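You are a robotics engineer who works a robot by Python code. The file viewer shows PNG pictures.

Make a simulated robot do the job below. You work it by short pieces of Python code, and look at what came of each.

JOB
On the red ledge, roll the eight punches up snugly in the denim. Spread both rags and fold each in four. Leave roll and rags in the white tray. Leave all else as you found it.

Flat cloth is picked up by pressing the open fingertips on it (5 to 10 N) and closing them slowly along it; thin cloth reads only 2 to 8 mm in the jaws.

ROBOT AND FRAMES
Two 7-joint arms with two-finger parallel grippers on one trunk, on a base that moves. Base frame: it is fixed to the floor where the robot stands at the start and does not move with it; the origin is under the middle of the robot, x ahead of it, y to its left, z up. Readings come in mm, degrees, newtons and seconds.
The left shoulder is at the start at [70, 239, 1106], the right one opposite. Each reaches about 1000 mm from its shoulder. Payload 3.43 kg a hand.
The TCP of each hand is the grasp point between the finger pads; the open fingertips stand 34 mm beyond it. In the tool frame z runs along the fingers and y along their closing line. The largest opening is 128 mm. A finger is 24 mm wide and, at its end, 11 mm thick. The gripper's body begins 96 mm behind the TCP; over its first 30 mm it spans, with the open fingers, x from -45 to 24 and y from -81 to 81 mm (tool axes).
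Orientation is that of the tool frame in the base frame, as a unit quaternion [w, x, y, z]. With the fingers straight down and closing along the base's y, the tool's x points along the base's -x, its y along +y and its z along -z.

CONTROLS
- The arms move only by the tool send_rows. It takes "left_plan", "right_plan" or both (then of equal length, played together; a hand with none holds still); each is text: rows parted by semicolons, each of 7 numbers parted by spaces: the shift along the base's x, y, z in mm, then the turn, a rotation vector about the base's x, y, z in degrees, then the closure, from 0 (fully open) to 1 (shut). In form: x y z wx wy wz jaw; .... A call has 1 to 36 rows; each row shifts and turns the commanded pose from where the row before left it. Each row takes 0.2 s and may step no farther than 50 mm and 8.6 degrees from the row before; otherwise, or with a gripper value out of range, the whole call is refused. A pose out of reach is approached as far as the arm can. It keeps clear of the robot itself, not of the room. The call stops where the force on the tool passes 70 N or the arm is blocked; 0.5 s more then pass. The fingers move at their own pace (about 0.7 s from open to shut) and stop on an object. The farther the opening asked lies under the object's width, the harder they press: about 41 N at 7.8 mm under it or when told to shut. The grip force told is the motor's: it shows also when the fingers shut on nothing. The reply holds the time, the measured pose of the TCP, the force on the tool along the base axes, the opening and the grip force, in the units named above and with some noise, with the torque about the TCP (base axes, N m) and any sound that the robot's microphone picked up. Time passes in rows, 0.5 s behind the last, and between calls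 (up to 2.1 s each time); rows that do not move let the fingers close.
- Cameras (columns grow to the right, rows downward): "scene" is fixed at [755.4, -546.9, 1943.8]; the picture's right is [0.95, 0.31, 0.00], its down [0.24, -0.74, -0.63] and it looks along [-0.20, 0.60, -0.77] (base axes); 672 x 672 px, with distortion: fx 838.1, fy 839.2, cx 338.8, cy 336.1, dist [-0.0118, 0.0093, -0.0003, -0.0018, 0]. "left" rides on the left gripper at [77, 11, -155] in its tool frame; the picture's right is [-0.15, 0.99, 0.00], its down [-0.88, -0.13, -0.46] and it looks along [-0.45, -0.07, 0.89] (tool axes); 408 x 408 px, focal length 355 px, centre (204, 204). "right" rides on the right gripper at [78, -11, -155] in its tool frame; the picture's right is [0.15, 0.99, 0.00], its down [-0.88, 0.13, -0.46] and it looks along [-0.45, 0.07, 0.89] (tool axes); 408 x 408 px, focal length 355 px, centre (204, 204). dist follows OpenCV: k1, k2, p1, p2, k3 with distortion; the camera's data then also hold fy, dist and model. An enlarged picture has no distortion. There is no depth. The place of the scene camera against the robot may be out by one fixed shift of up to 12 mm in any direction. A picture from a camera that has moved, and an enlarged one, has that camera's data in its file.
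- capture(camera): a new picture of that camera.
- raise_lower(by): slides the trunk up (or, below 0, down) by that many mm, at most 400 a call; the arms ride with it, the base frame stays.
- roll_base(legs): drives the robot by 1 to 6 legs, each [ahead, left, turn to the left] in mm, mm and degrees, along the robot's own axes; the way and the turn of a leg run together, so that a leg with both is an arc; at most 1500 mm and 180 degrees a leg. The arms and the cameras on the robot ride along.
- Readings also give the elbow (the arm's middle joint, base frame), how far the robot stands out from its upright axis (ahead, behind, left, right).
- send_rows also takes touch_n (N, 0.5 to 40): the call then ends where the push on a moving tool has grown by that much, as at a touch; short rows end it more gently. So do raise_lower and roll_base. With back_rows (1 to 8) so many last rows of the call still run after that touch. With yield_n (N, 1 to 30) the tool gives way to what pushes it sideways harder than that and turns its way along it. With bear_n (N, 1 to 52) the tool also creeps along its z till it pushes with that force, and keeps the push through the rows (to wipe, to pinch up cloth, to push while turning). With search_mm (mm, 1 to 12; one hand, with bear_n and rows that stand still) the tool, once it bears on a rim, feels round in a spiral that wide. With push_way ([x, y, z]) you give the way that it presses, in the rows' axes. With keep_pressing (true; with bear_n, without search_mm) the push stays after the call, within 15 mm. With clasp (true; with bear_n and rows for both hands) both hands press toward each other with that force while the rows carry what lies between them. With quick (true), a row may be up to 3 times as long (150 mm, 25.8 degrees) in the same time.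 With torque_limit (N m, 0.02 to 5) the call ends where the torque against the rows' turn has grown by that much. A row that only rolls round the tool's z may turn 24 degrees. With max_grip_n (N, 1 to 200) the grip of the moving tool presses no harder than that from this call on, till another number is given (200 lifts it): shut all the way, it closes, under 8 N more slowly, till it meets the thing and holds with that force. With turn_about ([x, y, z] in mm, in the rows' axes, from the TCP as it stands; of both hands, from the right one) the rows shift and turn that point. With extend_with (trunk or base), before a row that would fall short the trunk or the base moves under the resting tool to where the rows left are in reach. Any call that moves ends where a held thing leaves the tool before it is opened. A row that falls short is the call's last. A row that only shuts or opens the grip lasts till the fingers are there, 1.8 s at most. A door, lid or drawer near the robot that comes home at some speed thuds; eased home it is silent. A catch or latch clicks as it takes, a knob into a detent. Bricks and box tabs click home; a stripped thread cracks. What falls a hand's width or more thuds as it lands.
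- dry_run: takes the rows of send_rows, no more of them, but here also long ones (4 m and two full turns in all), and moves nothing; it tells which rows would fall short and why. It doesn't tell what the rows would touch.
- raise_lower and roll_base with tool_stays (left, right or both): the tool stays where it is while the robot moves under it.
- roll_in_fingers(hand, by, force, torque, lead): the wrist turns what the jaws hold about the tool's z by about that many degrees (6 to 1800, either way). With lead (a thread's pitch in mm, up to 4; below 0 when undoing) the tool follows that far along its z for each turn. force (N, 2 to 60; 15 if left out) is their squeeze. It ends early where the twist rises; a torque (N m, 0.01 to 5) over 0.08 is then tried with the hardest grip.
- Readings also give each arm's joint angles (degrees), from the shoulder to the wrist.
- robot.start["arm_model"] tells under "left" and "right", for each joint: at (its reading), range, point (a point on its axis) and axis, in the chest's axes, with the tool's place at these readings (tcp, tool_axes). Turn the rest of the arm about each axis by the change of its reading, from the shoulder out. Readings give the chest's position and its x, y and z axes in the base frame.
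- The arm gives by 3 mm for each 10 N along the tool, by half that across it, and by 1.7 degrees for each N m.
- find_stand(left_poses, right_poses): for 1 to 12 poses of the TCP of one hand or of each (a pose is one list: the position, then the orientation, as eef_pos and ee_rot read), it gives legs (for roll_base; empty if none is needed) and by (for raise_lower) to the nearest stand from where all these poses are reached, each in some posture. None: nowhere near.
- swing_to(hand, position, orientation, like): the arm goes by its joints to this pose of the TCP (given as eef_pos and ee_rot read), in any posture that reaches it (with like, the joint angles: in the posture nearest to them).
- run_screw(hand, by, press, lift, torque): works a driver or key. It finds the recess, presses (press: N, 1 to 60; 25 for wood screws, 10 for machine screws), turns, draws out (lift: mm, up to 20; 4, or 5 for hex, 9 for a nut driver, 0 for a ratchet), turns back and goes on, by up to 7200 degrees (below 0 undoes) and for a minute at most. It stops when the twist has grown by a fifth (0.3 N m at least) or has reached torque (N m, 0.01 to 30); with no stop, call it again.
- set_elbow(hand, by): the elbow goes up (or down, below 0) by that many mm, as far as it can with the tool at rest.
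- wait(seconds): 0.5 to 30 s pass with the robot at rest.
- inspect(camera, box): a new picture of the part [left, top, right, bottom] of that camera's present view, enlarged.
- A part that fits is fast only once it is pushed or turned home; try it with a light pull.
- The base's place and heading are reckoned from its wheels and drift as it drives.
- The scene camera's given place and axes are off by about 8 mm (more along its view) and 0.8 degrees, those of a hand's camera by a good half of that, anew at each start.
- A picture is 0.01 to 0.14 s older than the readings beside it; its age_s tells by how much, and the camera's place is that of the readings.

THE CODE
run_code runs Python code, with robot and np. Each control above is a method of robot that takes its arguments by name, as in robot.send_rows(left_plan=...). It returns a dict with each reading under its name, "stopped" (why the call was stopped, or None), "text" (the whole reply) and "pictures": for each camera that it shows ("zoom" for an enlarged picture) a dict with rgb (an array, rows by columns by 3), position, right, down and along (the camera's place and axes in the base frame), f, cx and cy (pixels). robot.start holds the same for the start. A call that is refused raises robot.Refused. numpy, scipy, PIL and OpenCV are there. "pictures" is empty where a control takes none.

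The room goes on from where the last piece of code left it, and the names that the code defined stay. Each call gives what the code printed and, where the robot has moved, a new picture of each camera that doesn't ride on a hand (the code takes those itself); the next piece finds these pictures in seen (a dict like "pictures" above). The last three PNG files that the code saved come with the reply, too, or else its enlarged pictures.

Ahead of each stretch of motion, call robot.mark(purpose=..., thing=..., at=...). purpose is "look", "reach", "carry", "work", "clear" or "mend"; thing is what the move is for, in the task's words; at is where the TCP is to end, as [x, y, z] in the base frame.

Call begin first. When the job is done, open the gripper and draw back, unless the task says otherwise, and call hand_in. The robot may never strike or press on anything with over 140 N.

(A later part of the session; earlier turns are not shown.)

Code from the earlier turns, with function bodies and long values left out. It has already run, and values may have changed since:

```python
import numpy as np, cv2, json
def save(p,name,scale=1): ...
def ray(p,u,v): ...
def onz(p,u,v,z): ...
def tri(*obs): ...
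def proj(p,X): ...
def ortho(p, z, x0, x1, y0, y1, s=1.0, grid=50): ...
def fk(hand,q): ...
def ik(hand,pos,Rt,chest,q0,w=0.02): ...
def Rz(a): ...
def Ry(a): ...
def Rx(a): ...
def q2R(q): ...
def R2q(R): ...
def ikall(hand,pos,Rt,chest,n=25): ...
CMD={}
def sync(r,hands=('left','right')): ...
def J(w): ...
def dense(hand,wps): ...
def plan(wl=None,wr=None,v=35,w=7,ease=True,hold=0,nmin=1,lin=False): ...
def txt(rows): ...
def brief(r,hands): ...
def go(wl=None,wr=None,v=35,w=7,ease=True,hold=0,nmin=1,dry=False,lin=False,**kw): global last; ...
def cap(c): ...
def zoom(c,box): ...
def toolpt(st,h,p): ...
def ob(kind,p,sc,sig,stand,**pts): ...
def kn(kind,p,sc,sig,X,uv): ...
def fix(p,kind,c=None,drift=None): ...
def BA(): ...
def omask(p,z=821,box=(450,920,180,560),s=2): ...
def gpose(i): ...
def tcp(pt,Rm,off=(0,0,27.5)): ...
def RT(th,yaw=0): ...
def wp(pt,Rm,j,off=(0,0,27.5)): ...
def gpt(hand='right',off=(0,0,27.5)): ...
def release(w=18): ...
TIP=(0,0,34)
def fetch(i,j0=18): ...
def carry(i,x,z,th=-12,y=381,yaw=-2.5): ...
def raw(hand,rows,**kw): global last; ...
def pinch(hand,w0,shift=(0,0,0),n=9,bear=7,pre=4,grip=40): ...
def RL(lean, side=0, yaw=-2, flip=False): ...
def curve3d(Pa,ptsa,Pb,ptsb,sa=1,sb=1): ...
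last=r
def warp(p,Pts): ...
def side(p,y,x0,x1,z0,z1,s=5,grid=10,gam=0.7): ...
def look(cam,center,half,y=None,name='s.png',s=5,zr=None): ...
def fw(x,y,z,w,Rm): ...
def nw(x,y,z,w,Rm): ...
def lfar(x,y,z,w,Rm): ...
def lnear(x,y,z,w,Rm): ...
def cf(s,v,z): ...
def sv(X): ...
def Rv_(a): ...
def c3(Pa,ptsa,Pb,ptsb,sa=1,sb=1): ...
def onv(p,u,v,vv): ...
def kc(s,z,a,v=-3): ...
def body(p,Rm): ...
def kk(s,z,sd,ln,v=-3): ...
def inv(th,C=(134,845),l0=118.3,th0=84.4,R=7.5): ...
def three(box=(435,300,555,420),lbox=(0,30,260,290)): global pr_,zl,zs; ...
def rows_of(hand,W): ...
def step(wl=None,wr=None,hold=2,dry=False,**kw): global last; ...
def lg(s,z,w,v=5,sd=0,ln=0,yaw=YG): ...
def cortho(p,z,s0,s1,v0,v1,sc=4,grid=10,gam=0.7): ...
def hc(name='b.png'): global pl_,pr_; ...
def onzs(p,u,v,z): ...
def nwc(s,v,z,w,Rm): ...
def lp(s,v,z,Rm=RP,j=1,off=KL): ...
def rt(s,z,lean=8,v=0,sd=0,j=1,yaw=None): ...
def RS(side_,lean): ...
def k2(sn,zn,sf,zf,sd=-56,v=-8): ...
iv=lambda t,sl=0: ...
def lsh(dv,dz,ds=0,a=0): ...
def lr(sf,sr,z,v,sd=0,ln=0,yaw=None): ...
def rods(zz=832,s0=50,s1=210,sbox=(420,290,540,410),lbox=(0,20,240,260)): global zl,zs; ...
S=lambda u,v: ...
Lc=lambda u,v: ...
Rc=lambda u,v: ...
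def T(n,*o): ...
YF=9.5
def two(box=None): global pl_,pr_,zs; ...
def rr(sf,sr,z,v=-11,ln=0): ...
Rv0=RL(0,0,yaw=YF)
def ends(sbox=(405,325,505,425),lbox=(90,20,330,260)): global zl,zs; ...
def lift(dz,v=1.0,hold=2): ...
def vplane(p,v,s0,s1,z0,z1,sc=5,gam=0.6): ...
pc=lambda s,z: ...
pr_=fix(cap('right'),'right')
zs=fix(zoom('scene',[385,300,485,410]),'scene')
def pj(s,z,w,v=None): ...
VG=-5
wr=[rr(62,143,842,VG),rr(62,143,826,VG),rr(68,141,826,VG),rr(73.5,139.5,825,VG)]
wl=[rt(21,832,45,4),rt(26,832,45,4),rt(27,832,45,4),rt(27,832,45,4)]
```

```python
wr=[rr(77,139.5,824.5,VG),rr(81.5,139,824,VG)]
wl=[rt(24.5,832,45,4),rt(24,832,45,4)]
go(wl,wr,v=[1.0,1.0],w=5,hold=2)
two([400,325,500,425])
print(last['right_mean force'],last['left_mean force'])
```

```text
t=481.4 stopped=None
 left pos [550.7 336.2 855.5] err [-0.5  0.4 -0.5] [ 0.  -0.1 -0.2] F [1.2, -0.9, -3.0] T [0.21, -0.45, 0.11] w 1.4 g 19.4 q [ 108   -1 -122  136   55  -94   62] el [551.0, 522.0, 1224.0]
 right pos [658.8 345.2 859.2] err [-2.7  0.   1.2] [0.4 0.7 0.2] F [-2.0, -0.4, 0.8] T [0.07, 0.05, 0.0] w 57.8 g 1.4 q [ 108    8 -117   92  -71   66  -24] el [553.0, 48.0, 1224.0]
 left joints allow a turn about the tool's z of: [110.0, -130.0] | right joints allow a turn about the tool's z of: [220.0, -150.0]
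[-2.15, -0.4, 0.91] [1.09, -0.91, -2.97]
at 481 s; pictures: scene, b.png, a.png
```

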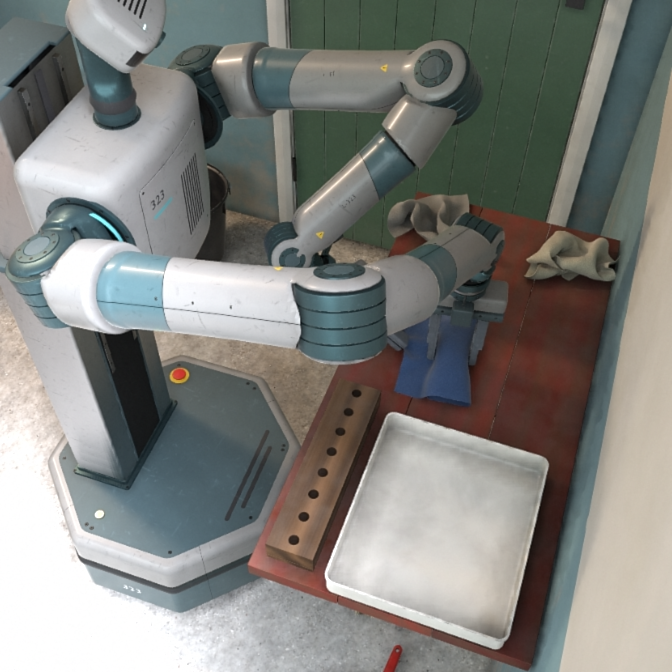

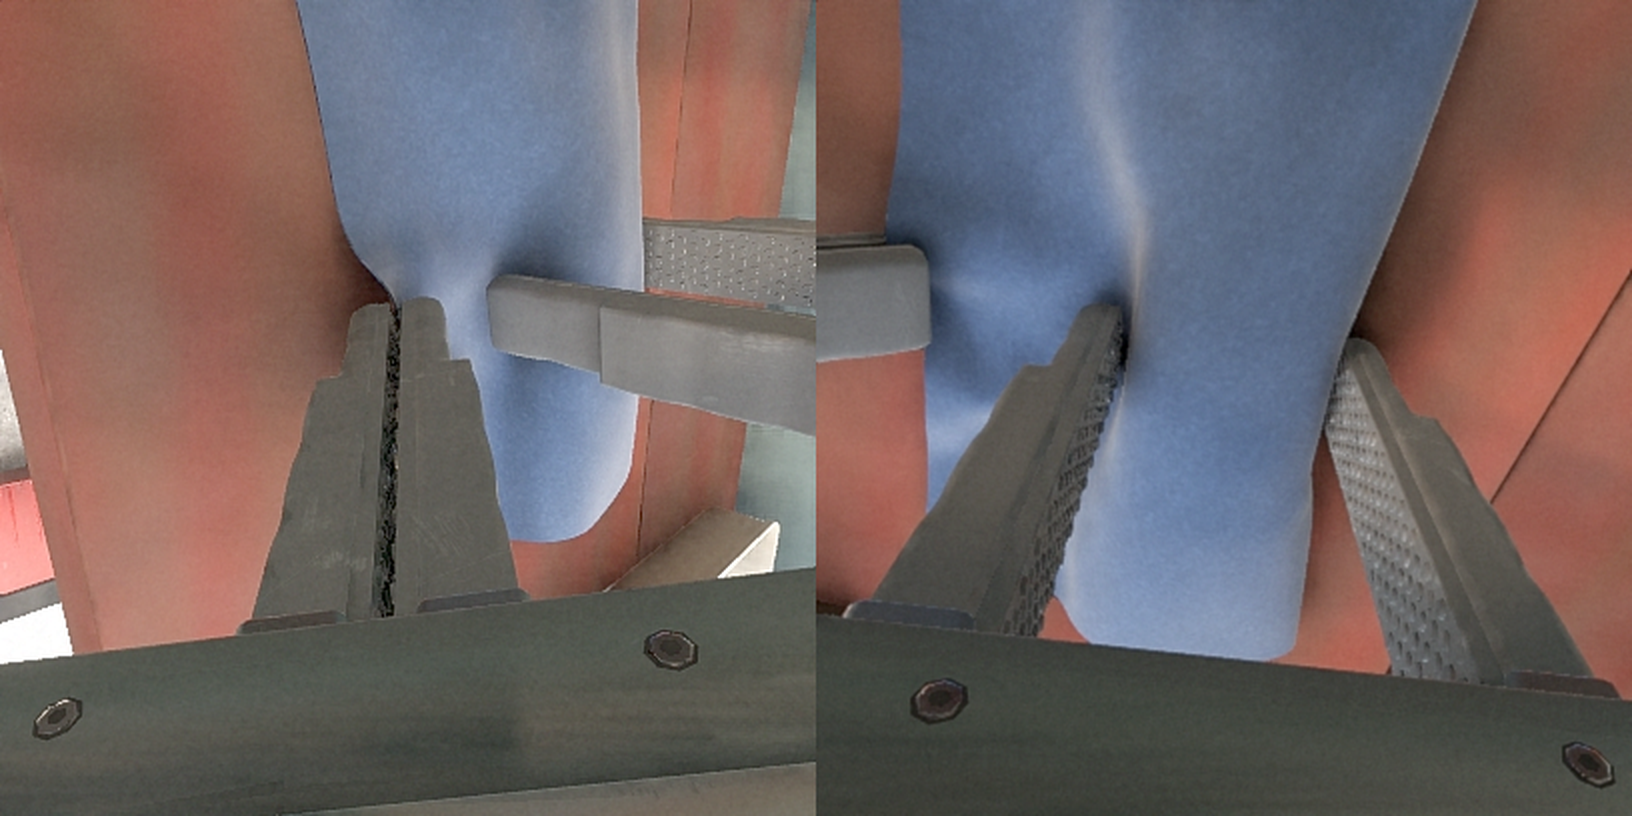

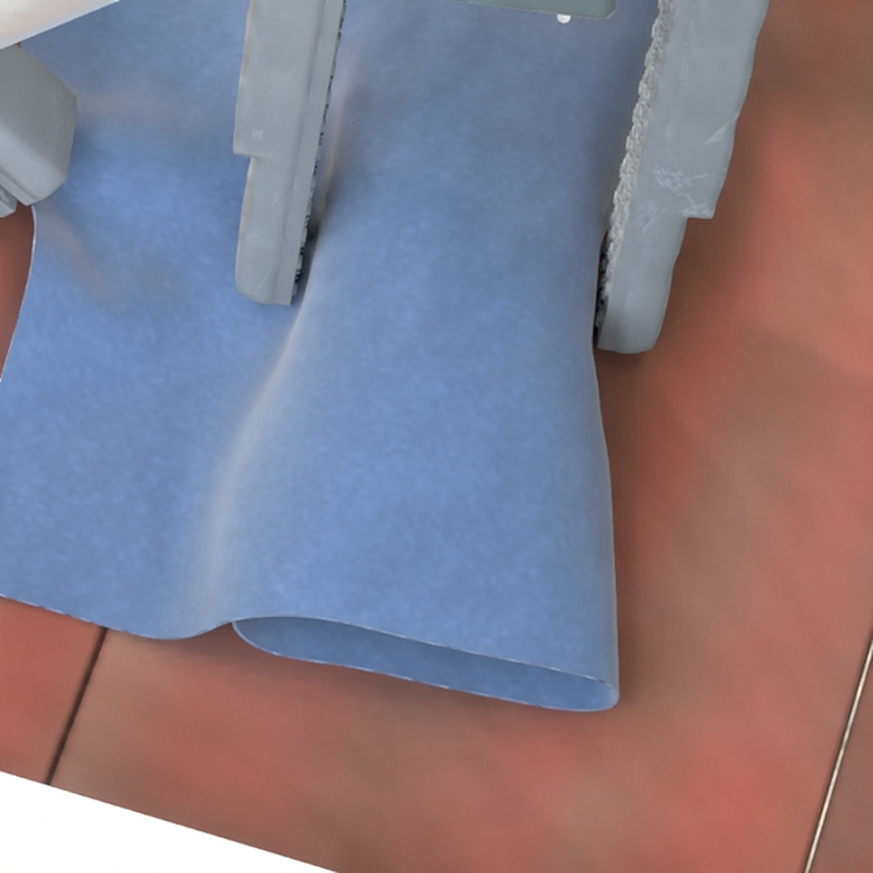

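```python
wr=[rr(82,139.5,823,VG),rr(82.5,139.5,821.5,VG),rr(83,139.5,821.2,VG),rr(83,139.5,821.2,VG),rr(83,139.5,821.2,VG)]
wl=[rt(23,832,45,4),rt(22,832,45,4),rt(21,832,45,4),rt(21,832,45,4),rt(21,832,45,4)]
step(wl,wr,hold=1)
pC=rr(82,138,821.5,VG)[0]
step([rt(23,832,45,4),rt(25,832,45,4)],[(pC,Rv0,J(52)),(pC,Rv0,1)],hold=2)
two([400,325,500,425])
```

```text
t=482.7 stopped=None
 left pos [548.8 335.9 855.5] err [ 0.5  0.6 -0.5] [-0.1 -0.4 -0.3] F [5.7, -0.7, -3.5] T [0.19, -0.5, 0.06] w 1.4 g 19.7 q [ 108   -1 -122  137   55  -94   62] el [551.0, 520.0, 1223.0]
 right pos [659.  345.3 856.9] err [-3.5 -0.   1.7] [0.6 0.9 0.3] F [-5.6, -0.9, 3.5] T [0.05, 0.23, 0.04] w 56.8 g 3.4 q [ 108    8 -117   92  -71   66  -24] el [552.9, 48.0, 1222.0]
 left joints allow a turn about the tool's z of: [110.0, -120.0] | right joints allow a turn about the tool's z of: [220.0, -150.0]
t=483.8 stopped=None
 left pos [551.8 336.2 855.7] err [-0.4  0.2 -0.3] [-0.1 -0.3 -0.1] F [2.5, -0.7, -3.2] T [0.22, -0.52, 0.06] w 1.4 g 19.9 q [ 108   -1 -122  136   54  -94   62] el [551.0, 523.0, 1224.0]
 right pos [658.1 345.6 858.1] err [-3.1  0.5  2.6] [0.8 0.7 0.3] F [-5.1, -0.4, 5.3] T [0.12, 0.21, -0.02] w 50.7 g 40.0 q [ 108    8 -118   92  -70   65  -24] el [552.0, 48.0, 1226.0]
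 left joints allow a turn about the tool's z of: [110.0, -130.0] | right joints allow a turn about the tool's z of: [220.0, -150.0]
at 484 s; pictures: scene, b.png, a.png
```

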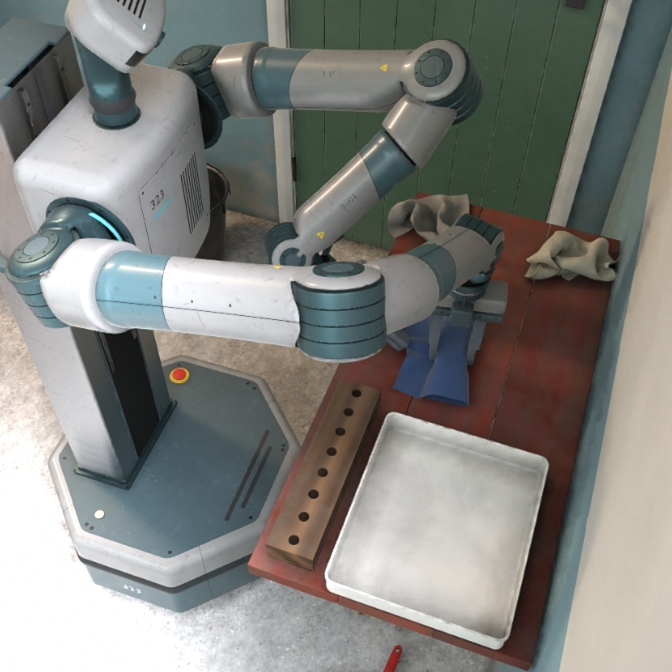

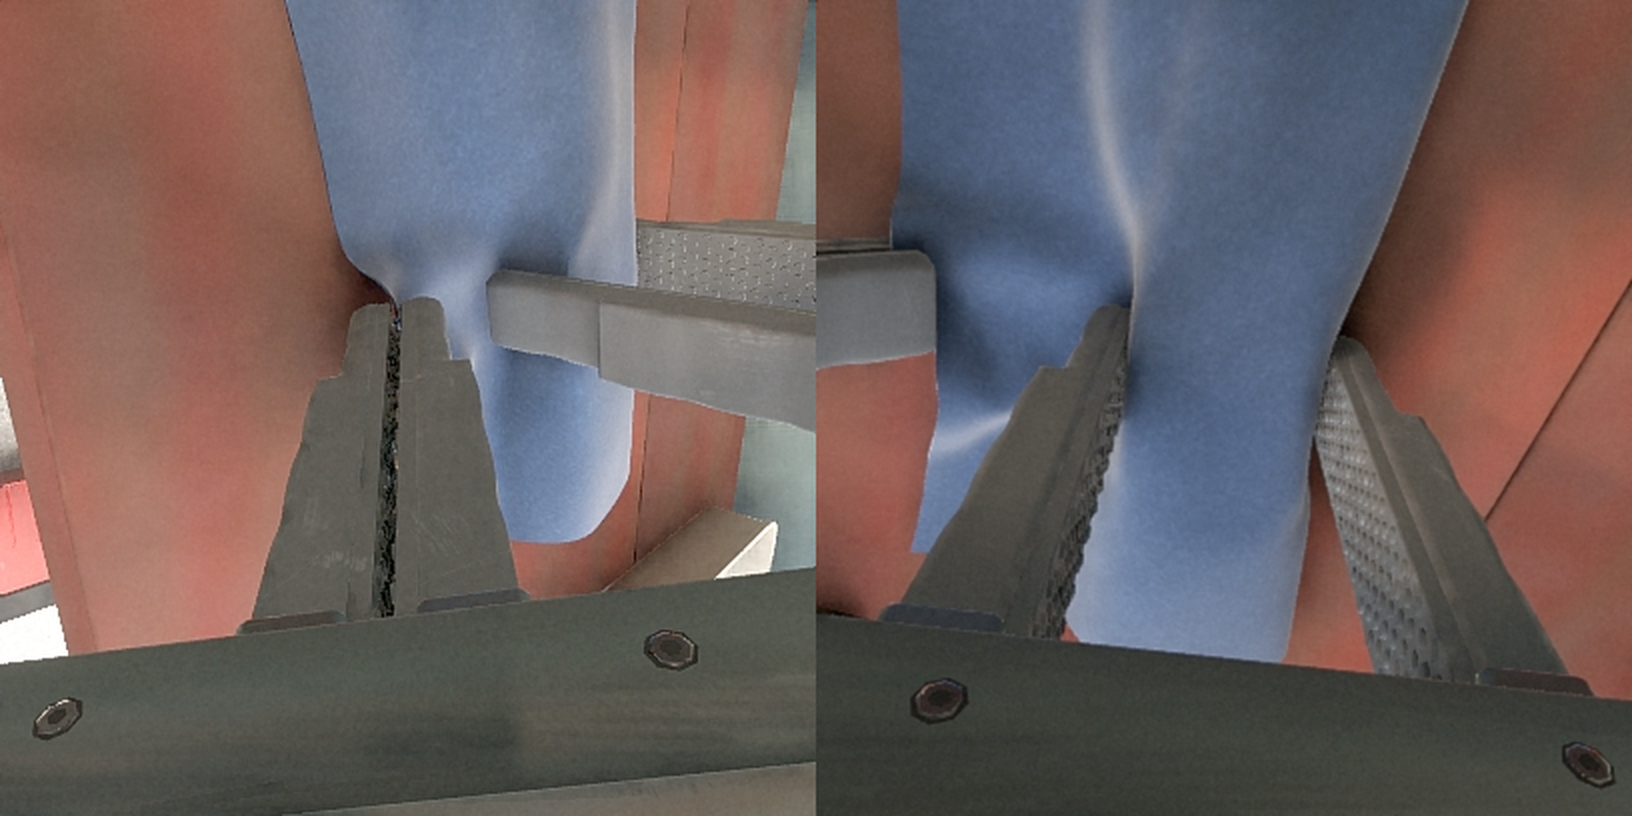

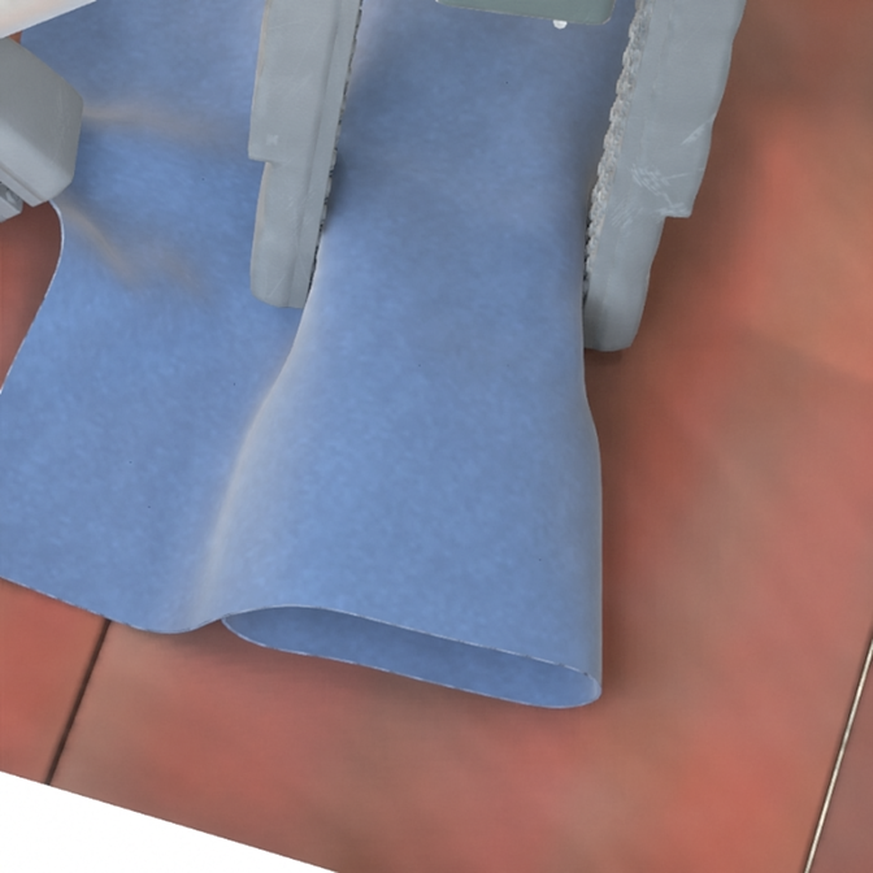

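```python
wl=[lg(24,835,14,v=4,ln=45,yaw=YF),lg(10,856,18,v=14,ln=40,yaw=YF),lg(18,885,20,v=100,sd=-8,ln=14,yaw=YF),lg(25,915,24,v=165,sd=-10,ln=2,yaw=YF)]
robot.mark(purpose='clear',thing='denim tail',at=[float(x) for x in wl[-1][0]])
go(wl,None,v=[1,10,26,26],w=7,hold=0)
robot.mark(purpose='carry',thing='denim roll',at=[720,100,880])
lift(20,v=1.1); print(last['right_mean force'])
two([400,315,510,425])
```

```text
t=493.0 stopped=None
 left pos [546.9 504.  947.7] err [-0.3 -0.4 -0.8] [-0.2 -0.3  0. ] F [0.6, 0.6, -1.0] T [-0.13, 0.09, -0.03] w 25.2 g 0.0 q [ 119   48 -114  130  103  -67   -4] el [414.0, 855.0, 1248.0]
 left joints allow a turn about the tool's z of: [170.0, -190.0]
t=498.2 stopped=None
 right pos [659.5 344.7 877.3] err [-1.7 -0.4  1.8] [0.4 0.7 0.3] F [0.1, 0.0, -7.7] T [0.08, -0.01, -0.02] w 50.7 g 40.1 q [ 110    8 -116   92  -69   67  -24] el [549.0, 45.0, 1238.0]
 right joints allow a turn about the tool's z of: [220.0, -150.0]
[0.12, 0.12, -7.69]
at 498 s; pictures: scene, b.png, a.png
```

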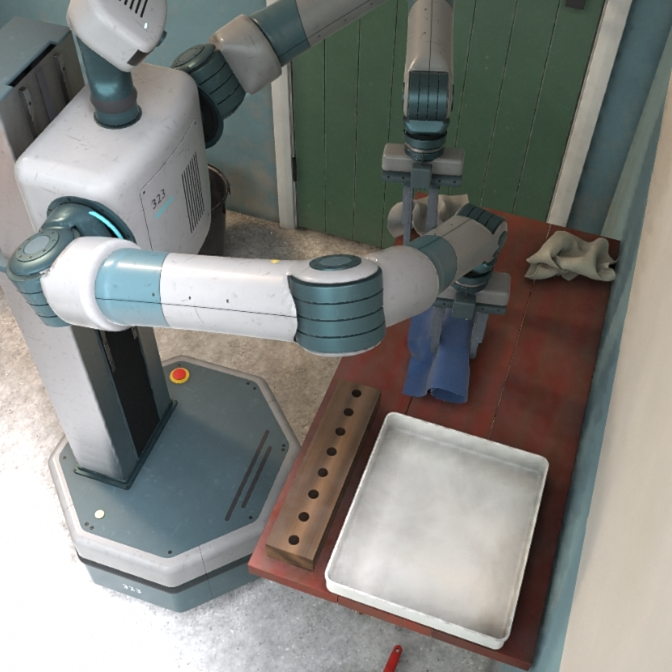

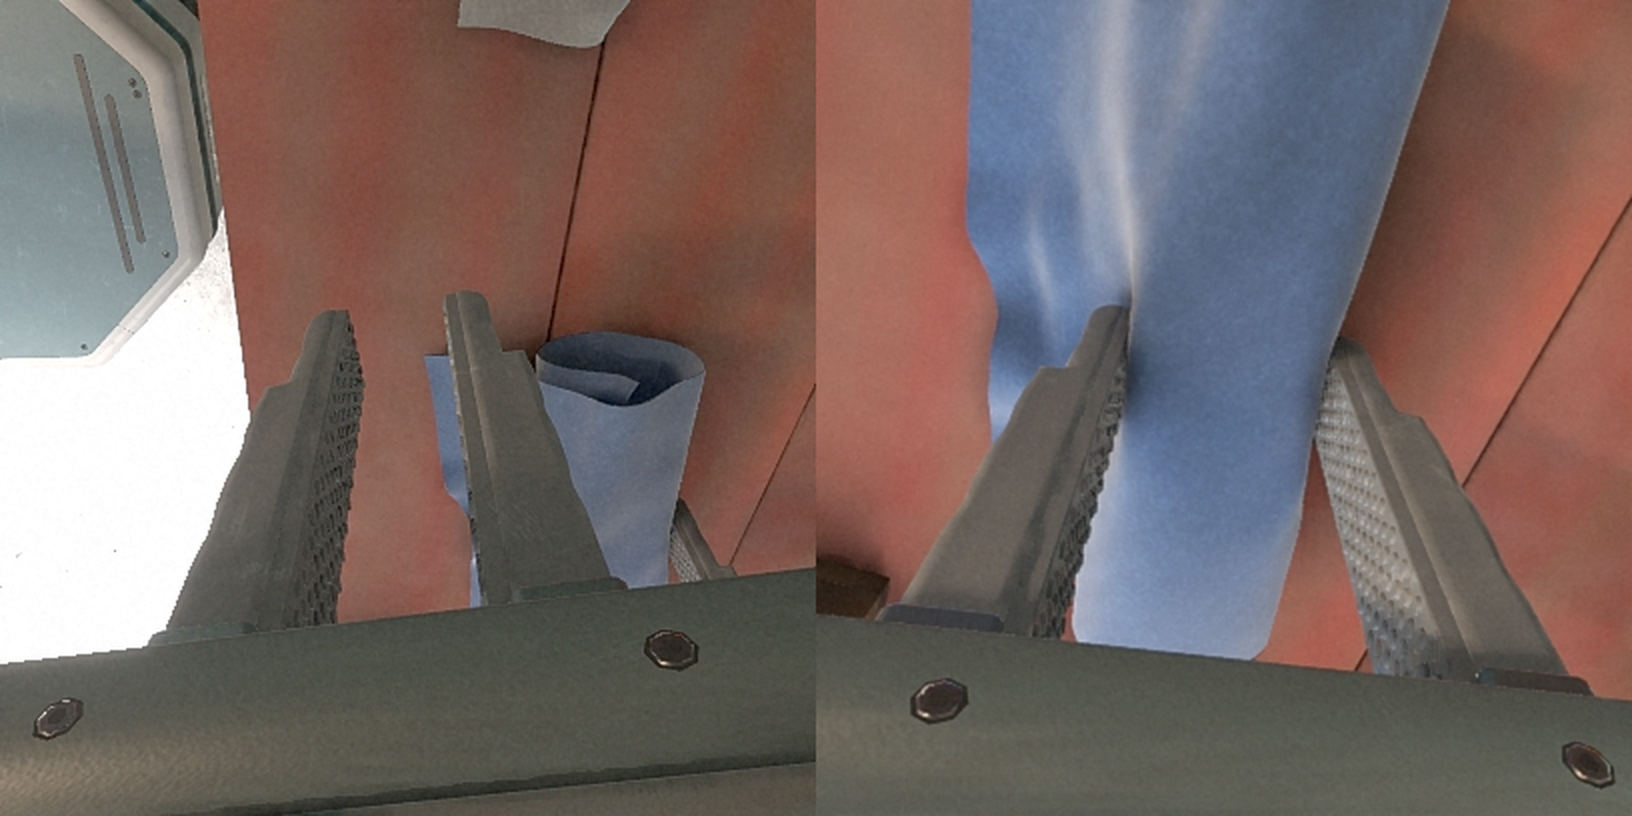

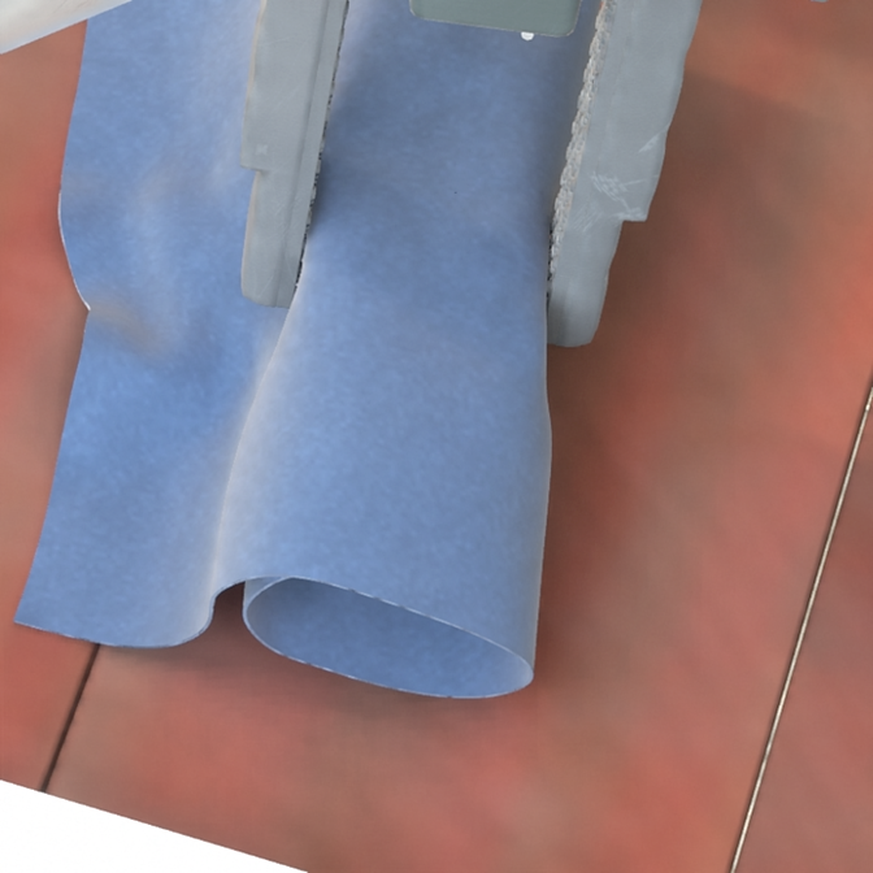

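```python
zt=fix(zoom('scene',[310,400,570,660]),'scene')
save(np.hstack([ortho(zt,860,570,880,-140,210,2.5,20),ortho(zt,823,570,880,-140,210,2.5,20)]),'b.png',1)
```

```text
at 498 s; pictures: b.png
```

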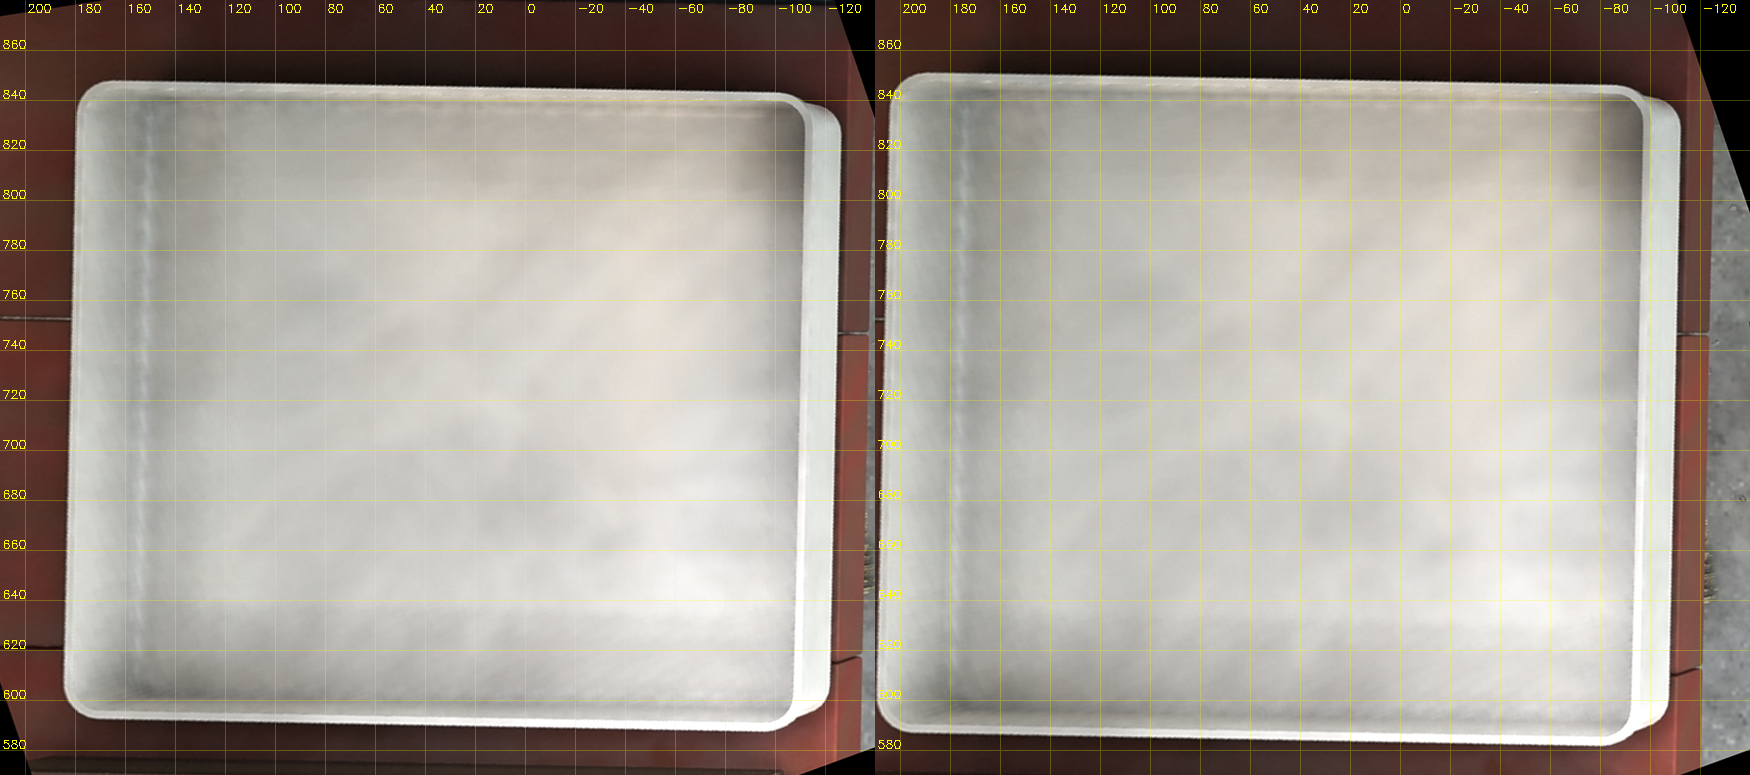

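```python
YT=-1.1
def tt(x,y,z,ln,yaw=YT,j=1): return wp(np.array([x,y,z],float),RL(ln,0,yaw=yaw),j,TIP)
wr=[tt(662,340,890,0,9.5),tt(680,290,940,8,7),tt(730,140,952,25,1),tt(768,35,935,42)]
robot.mark(purpose='carry',thing='denim roll',at=[652,35,857])
go(None,wr,v=[9,16,22,20],w=4,hold=2,dry=True)
go(None,wr,v=[9,16,22,20],w=4,hold=2)
print(last['right_mean force'])
pr_=fix(cap('right'),'right'); save((255*(pr_['rgb']/255.)**0.8).astype(np.uint8),'b.png',2)
zs=look('scene',[755,0,900],110); save(zs['rgb'],'a.png',1.3)
```

```text
27 rows: every row is in reach
t=504.6 stopped=None
 right pos [742.6  35.  961.9] err [-2.7 -0.4  1.6] [0.3 0.6 0.3] F [-0.5, -0.1, -6.3] T [0.09, 0.24, 0.03] w 50.0 g 36.9 q [ 118   51 -122  120 -122   60   -8] el [405.0, -238.0, 1231.0]
 right joints allow a turn about the tool's z of: [200.0, -170.0]
[-0.53, 0.01, -6.72]
at 505 s; pictures: scene, b.png, a.png
```

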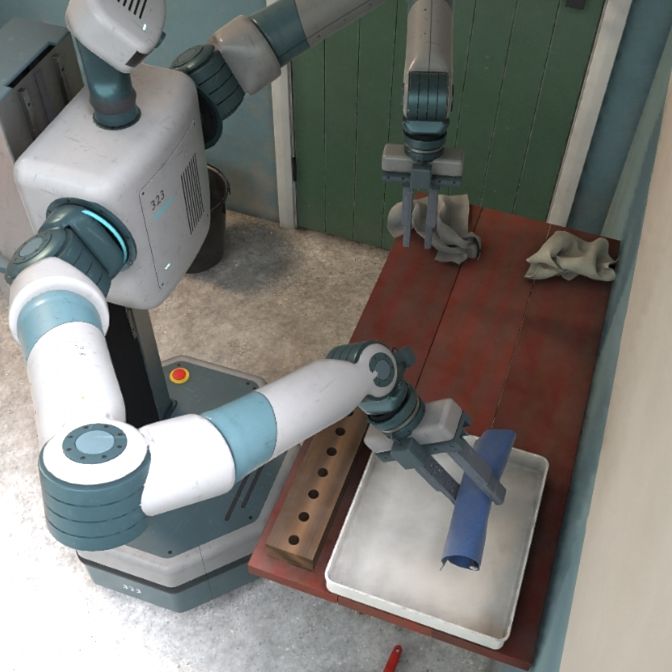

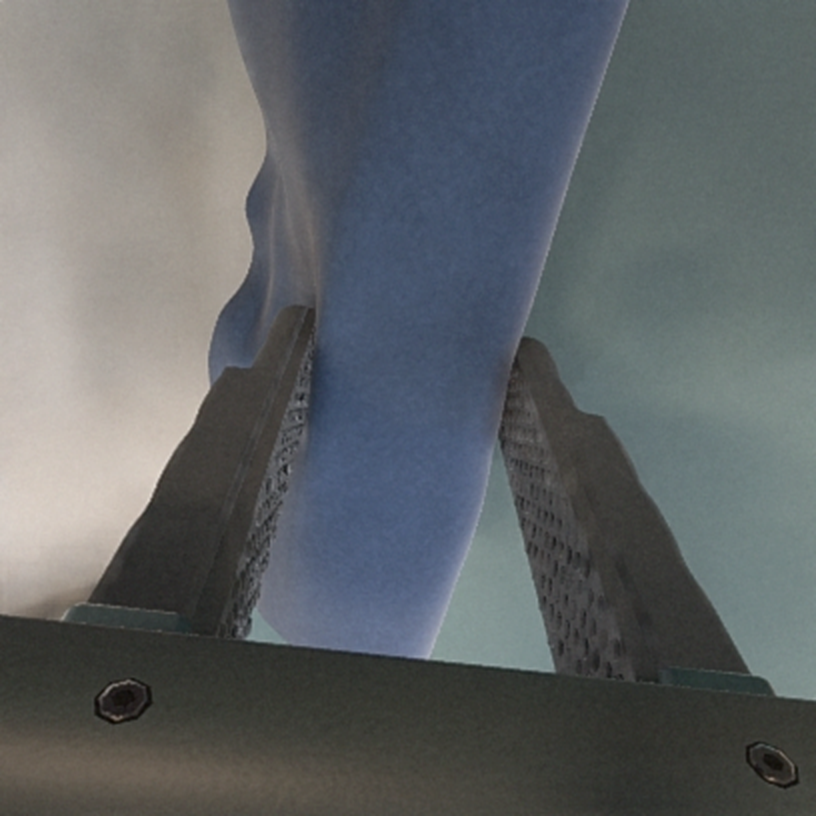

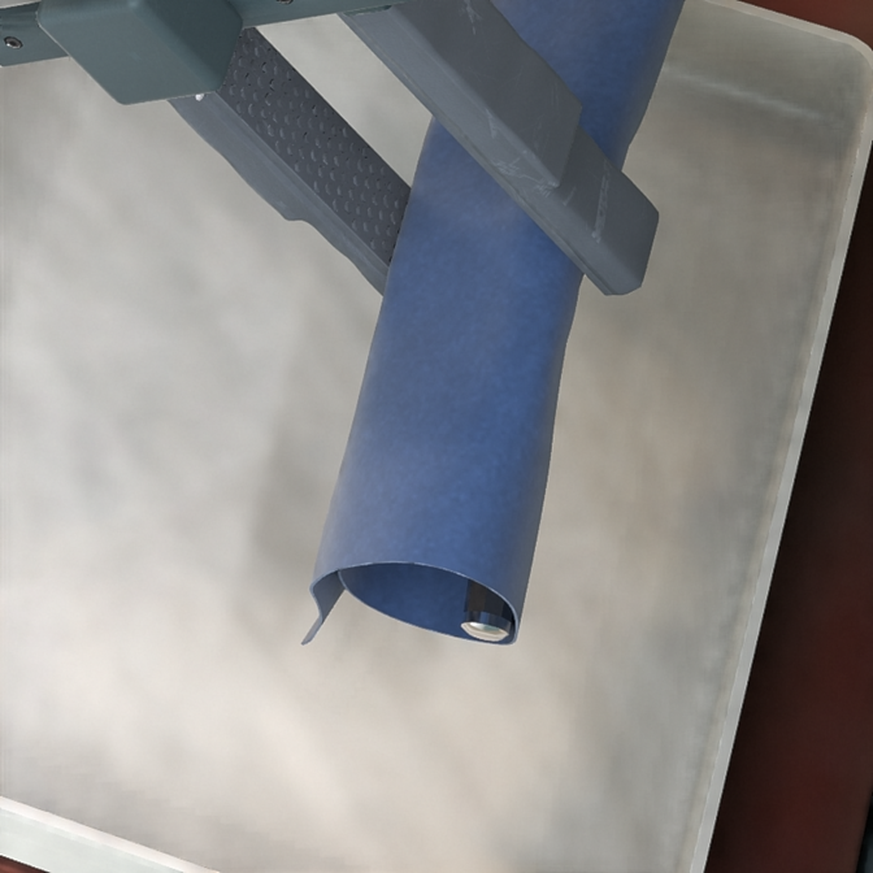

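```python
two([310,400,570,660])
print(CMD)
```

```text
{'left': [array([547.2, 504.4, 948.5]), array([[-0.2,  1. ,  0.1],
       [ 1. ,  0.2, -0.2],
       [-0.2,  0. , -1. ]]), np.float64(0.8125)], 'right': [array([745.3,  35.4, 960.3]), array([[ 0. ,  0.7,  0.7],
       [ 1. , -0. , -0. ],
       [-0. ,  0.7, -0.7]]), np.int64(1)]}
at 505 s; pictures: b.png, a.png
```

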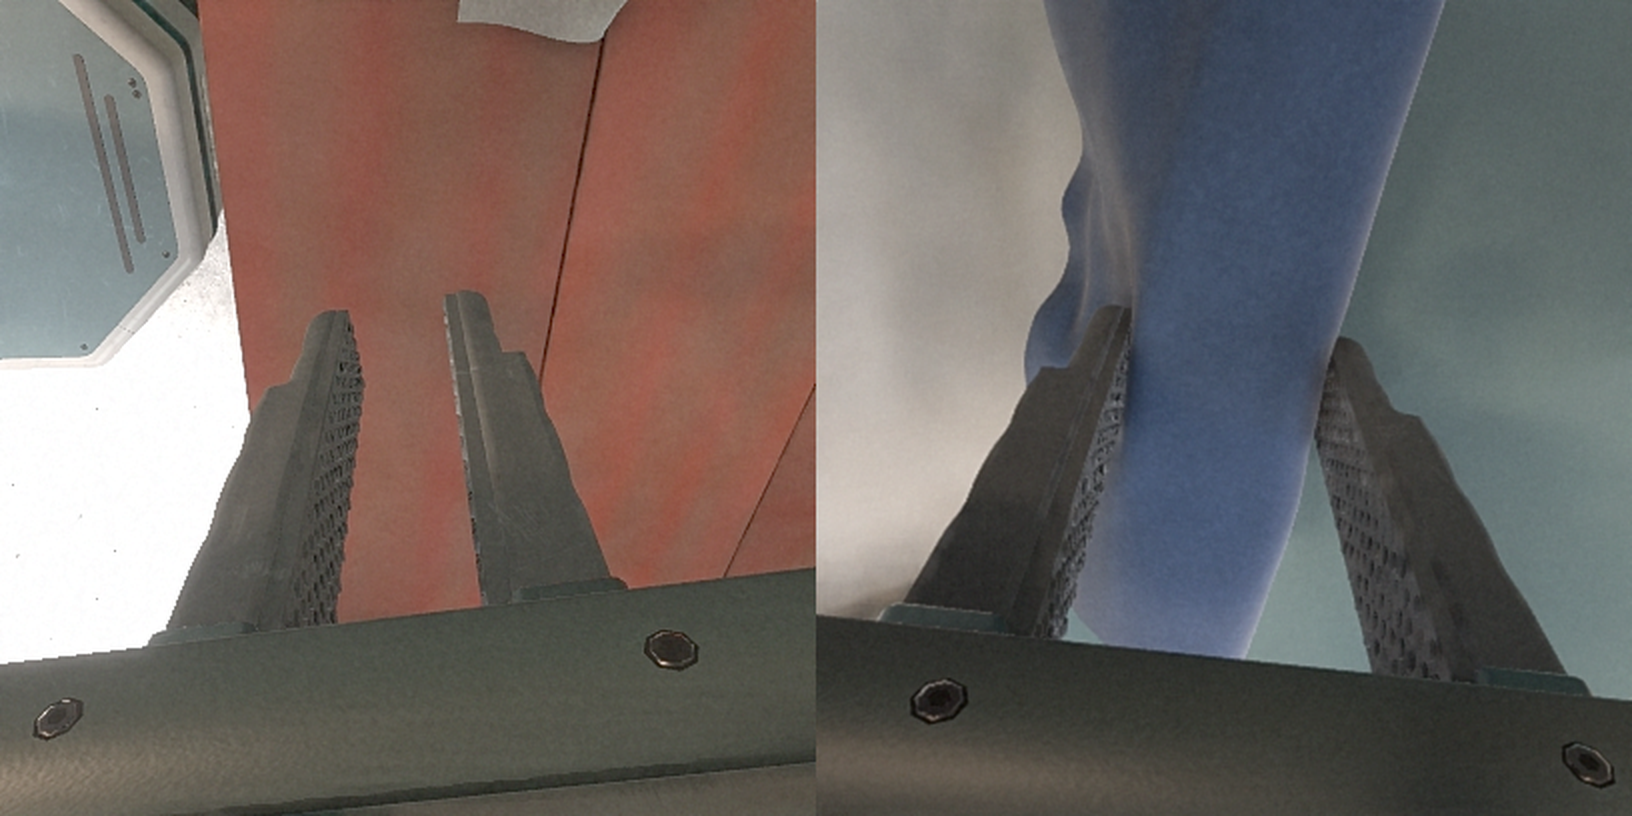

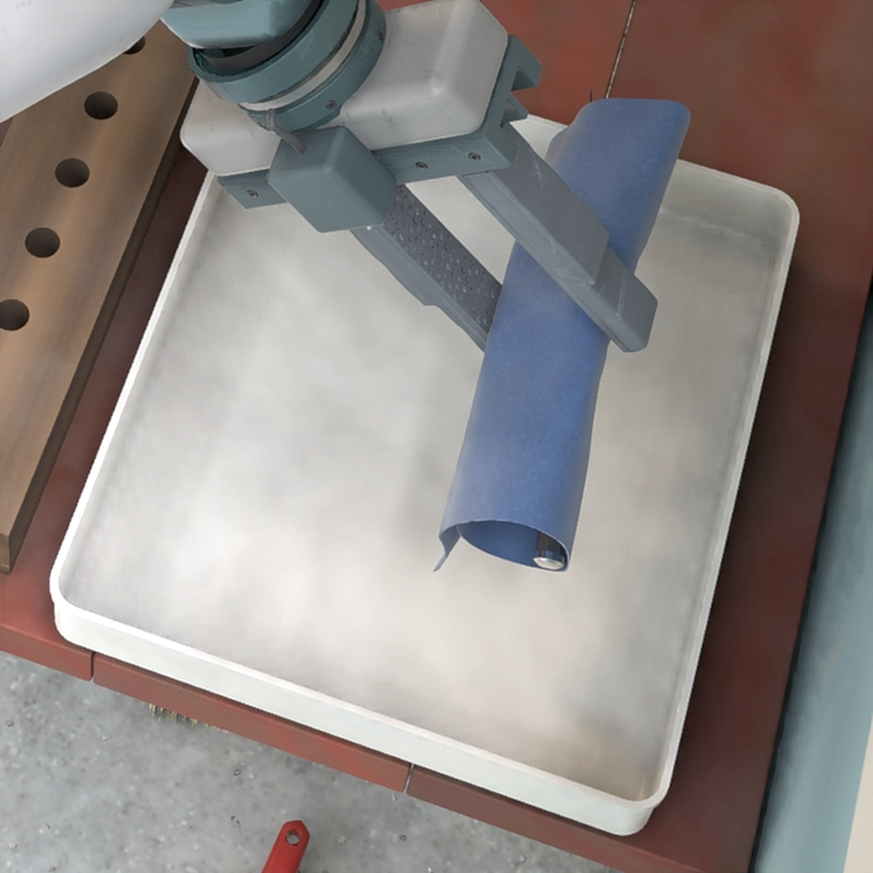

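```python
def ft(x,z,ln,y=35,j=1):
    a=np.radians(ln); return tt(x+25*np.cos(a),y,z+25*np.sin(a),ln,j=j)
robot.mark(purpose='carry',thing='denim roll with the punches',at=[657,35,858])
go(wr=[ft(752,892,42),ft(742,879,41),ft(724,868,37),ft(703,856,29),ft(683,845,20)],v=9,w=3)
two([330,440,530,640])
```

```text
t=507.7 stopped=None
 right pos [692.1  35.5 887.6] err [-2.8  0.3  2.1] [0.5 0.3 0.2] F [0.1, 0.4, -6.6] T [-0.01, 0.1, -0.02] w 50.0 g 37.4 q [ 116   49 -124  116 -100   61  -20] el [422.0, -226.0, 1221.0]
 right joints allow a turn about the tool's z of: [190.0, -150.0]
at 508 s; pictures: scene, b.png, a.png
```

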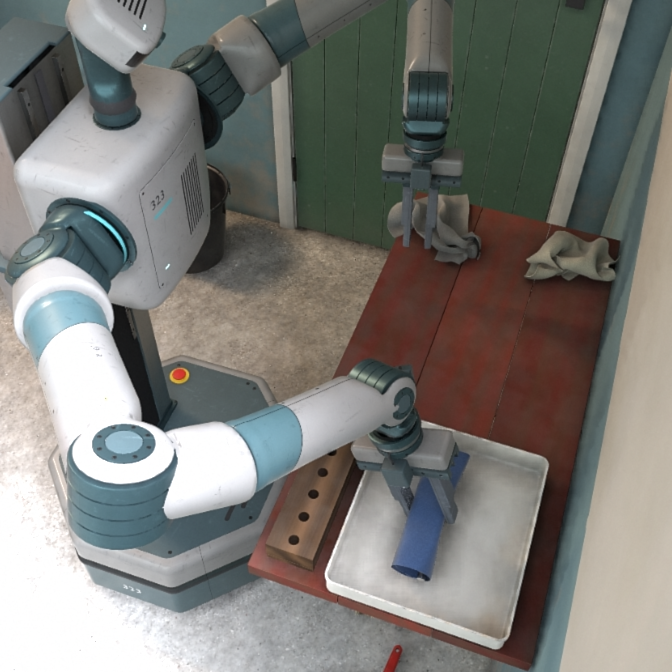

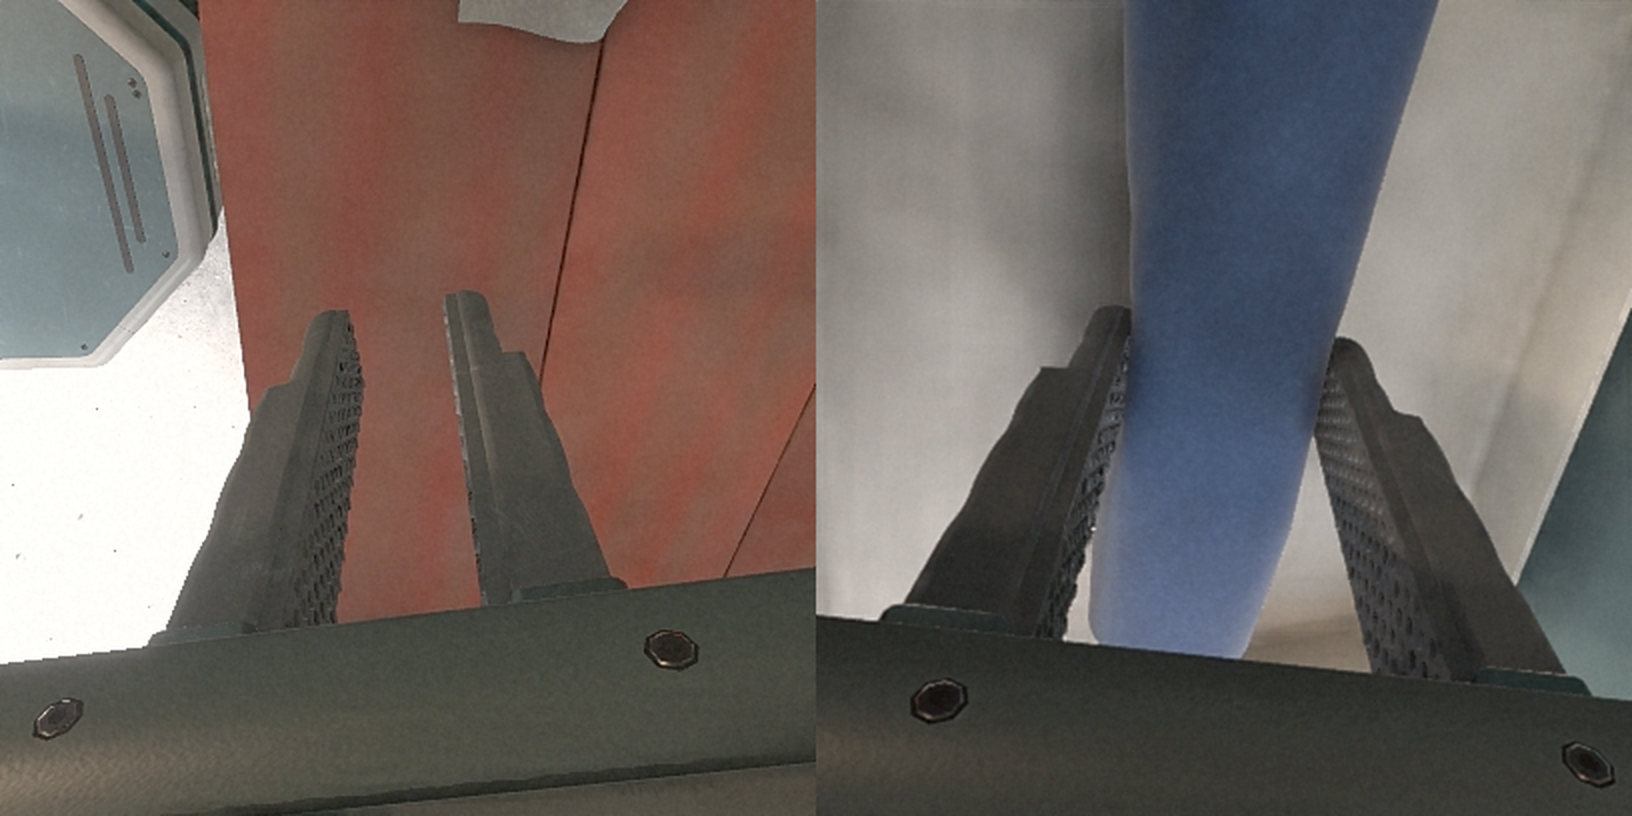

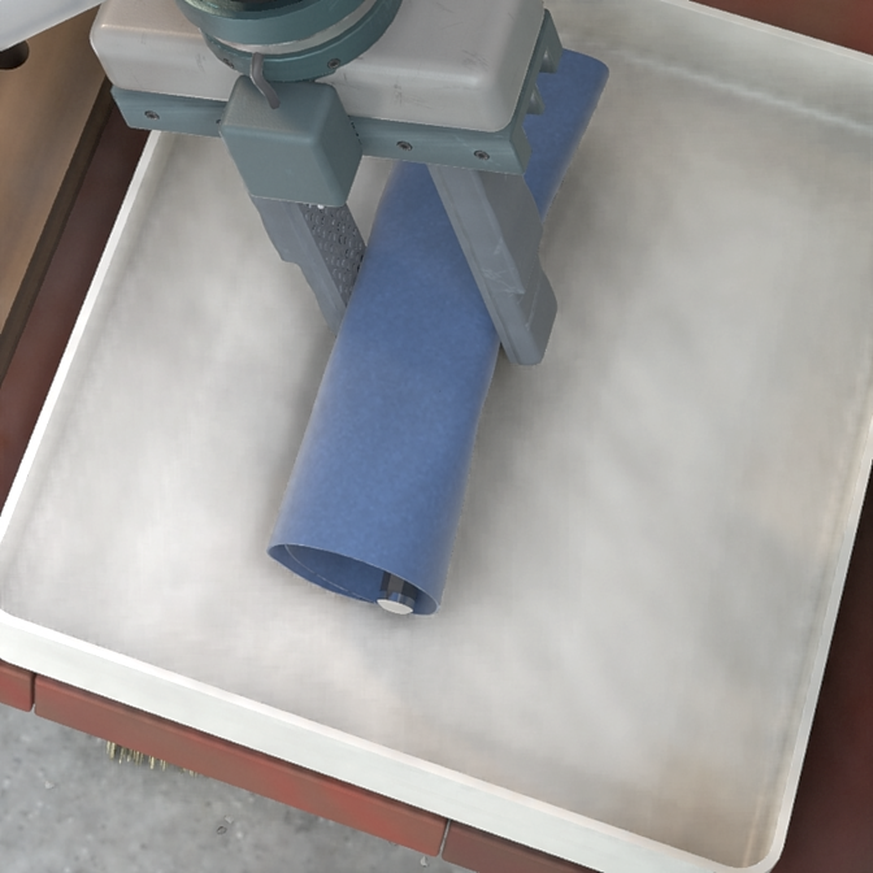

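```python
go(wr=[ft(665,838,11),ft(648,832,4),ft(635,828,0)],v=8,w=3,hold=2)
two([330,450,500,620])
```

```text
t=510.6 stopped=None
 right pos [659.1  36.6 873.1] err [-0.9  1.6 11.1] [0.4 0.1 0.3] F [2.8, -1.1, 13.1] T [0.1, 0.0, -0.01] w 26.9 g 39.9 q [ 114   45 -123  106  -78   70  -35] el [443.0, -206.0, 1218.0]
 right joints allow a turn about the tool's z of: [210.0, -130.0]
at 511 s; pictures: scene, b.png, a.png
```

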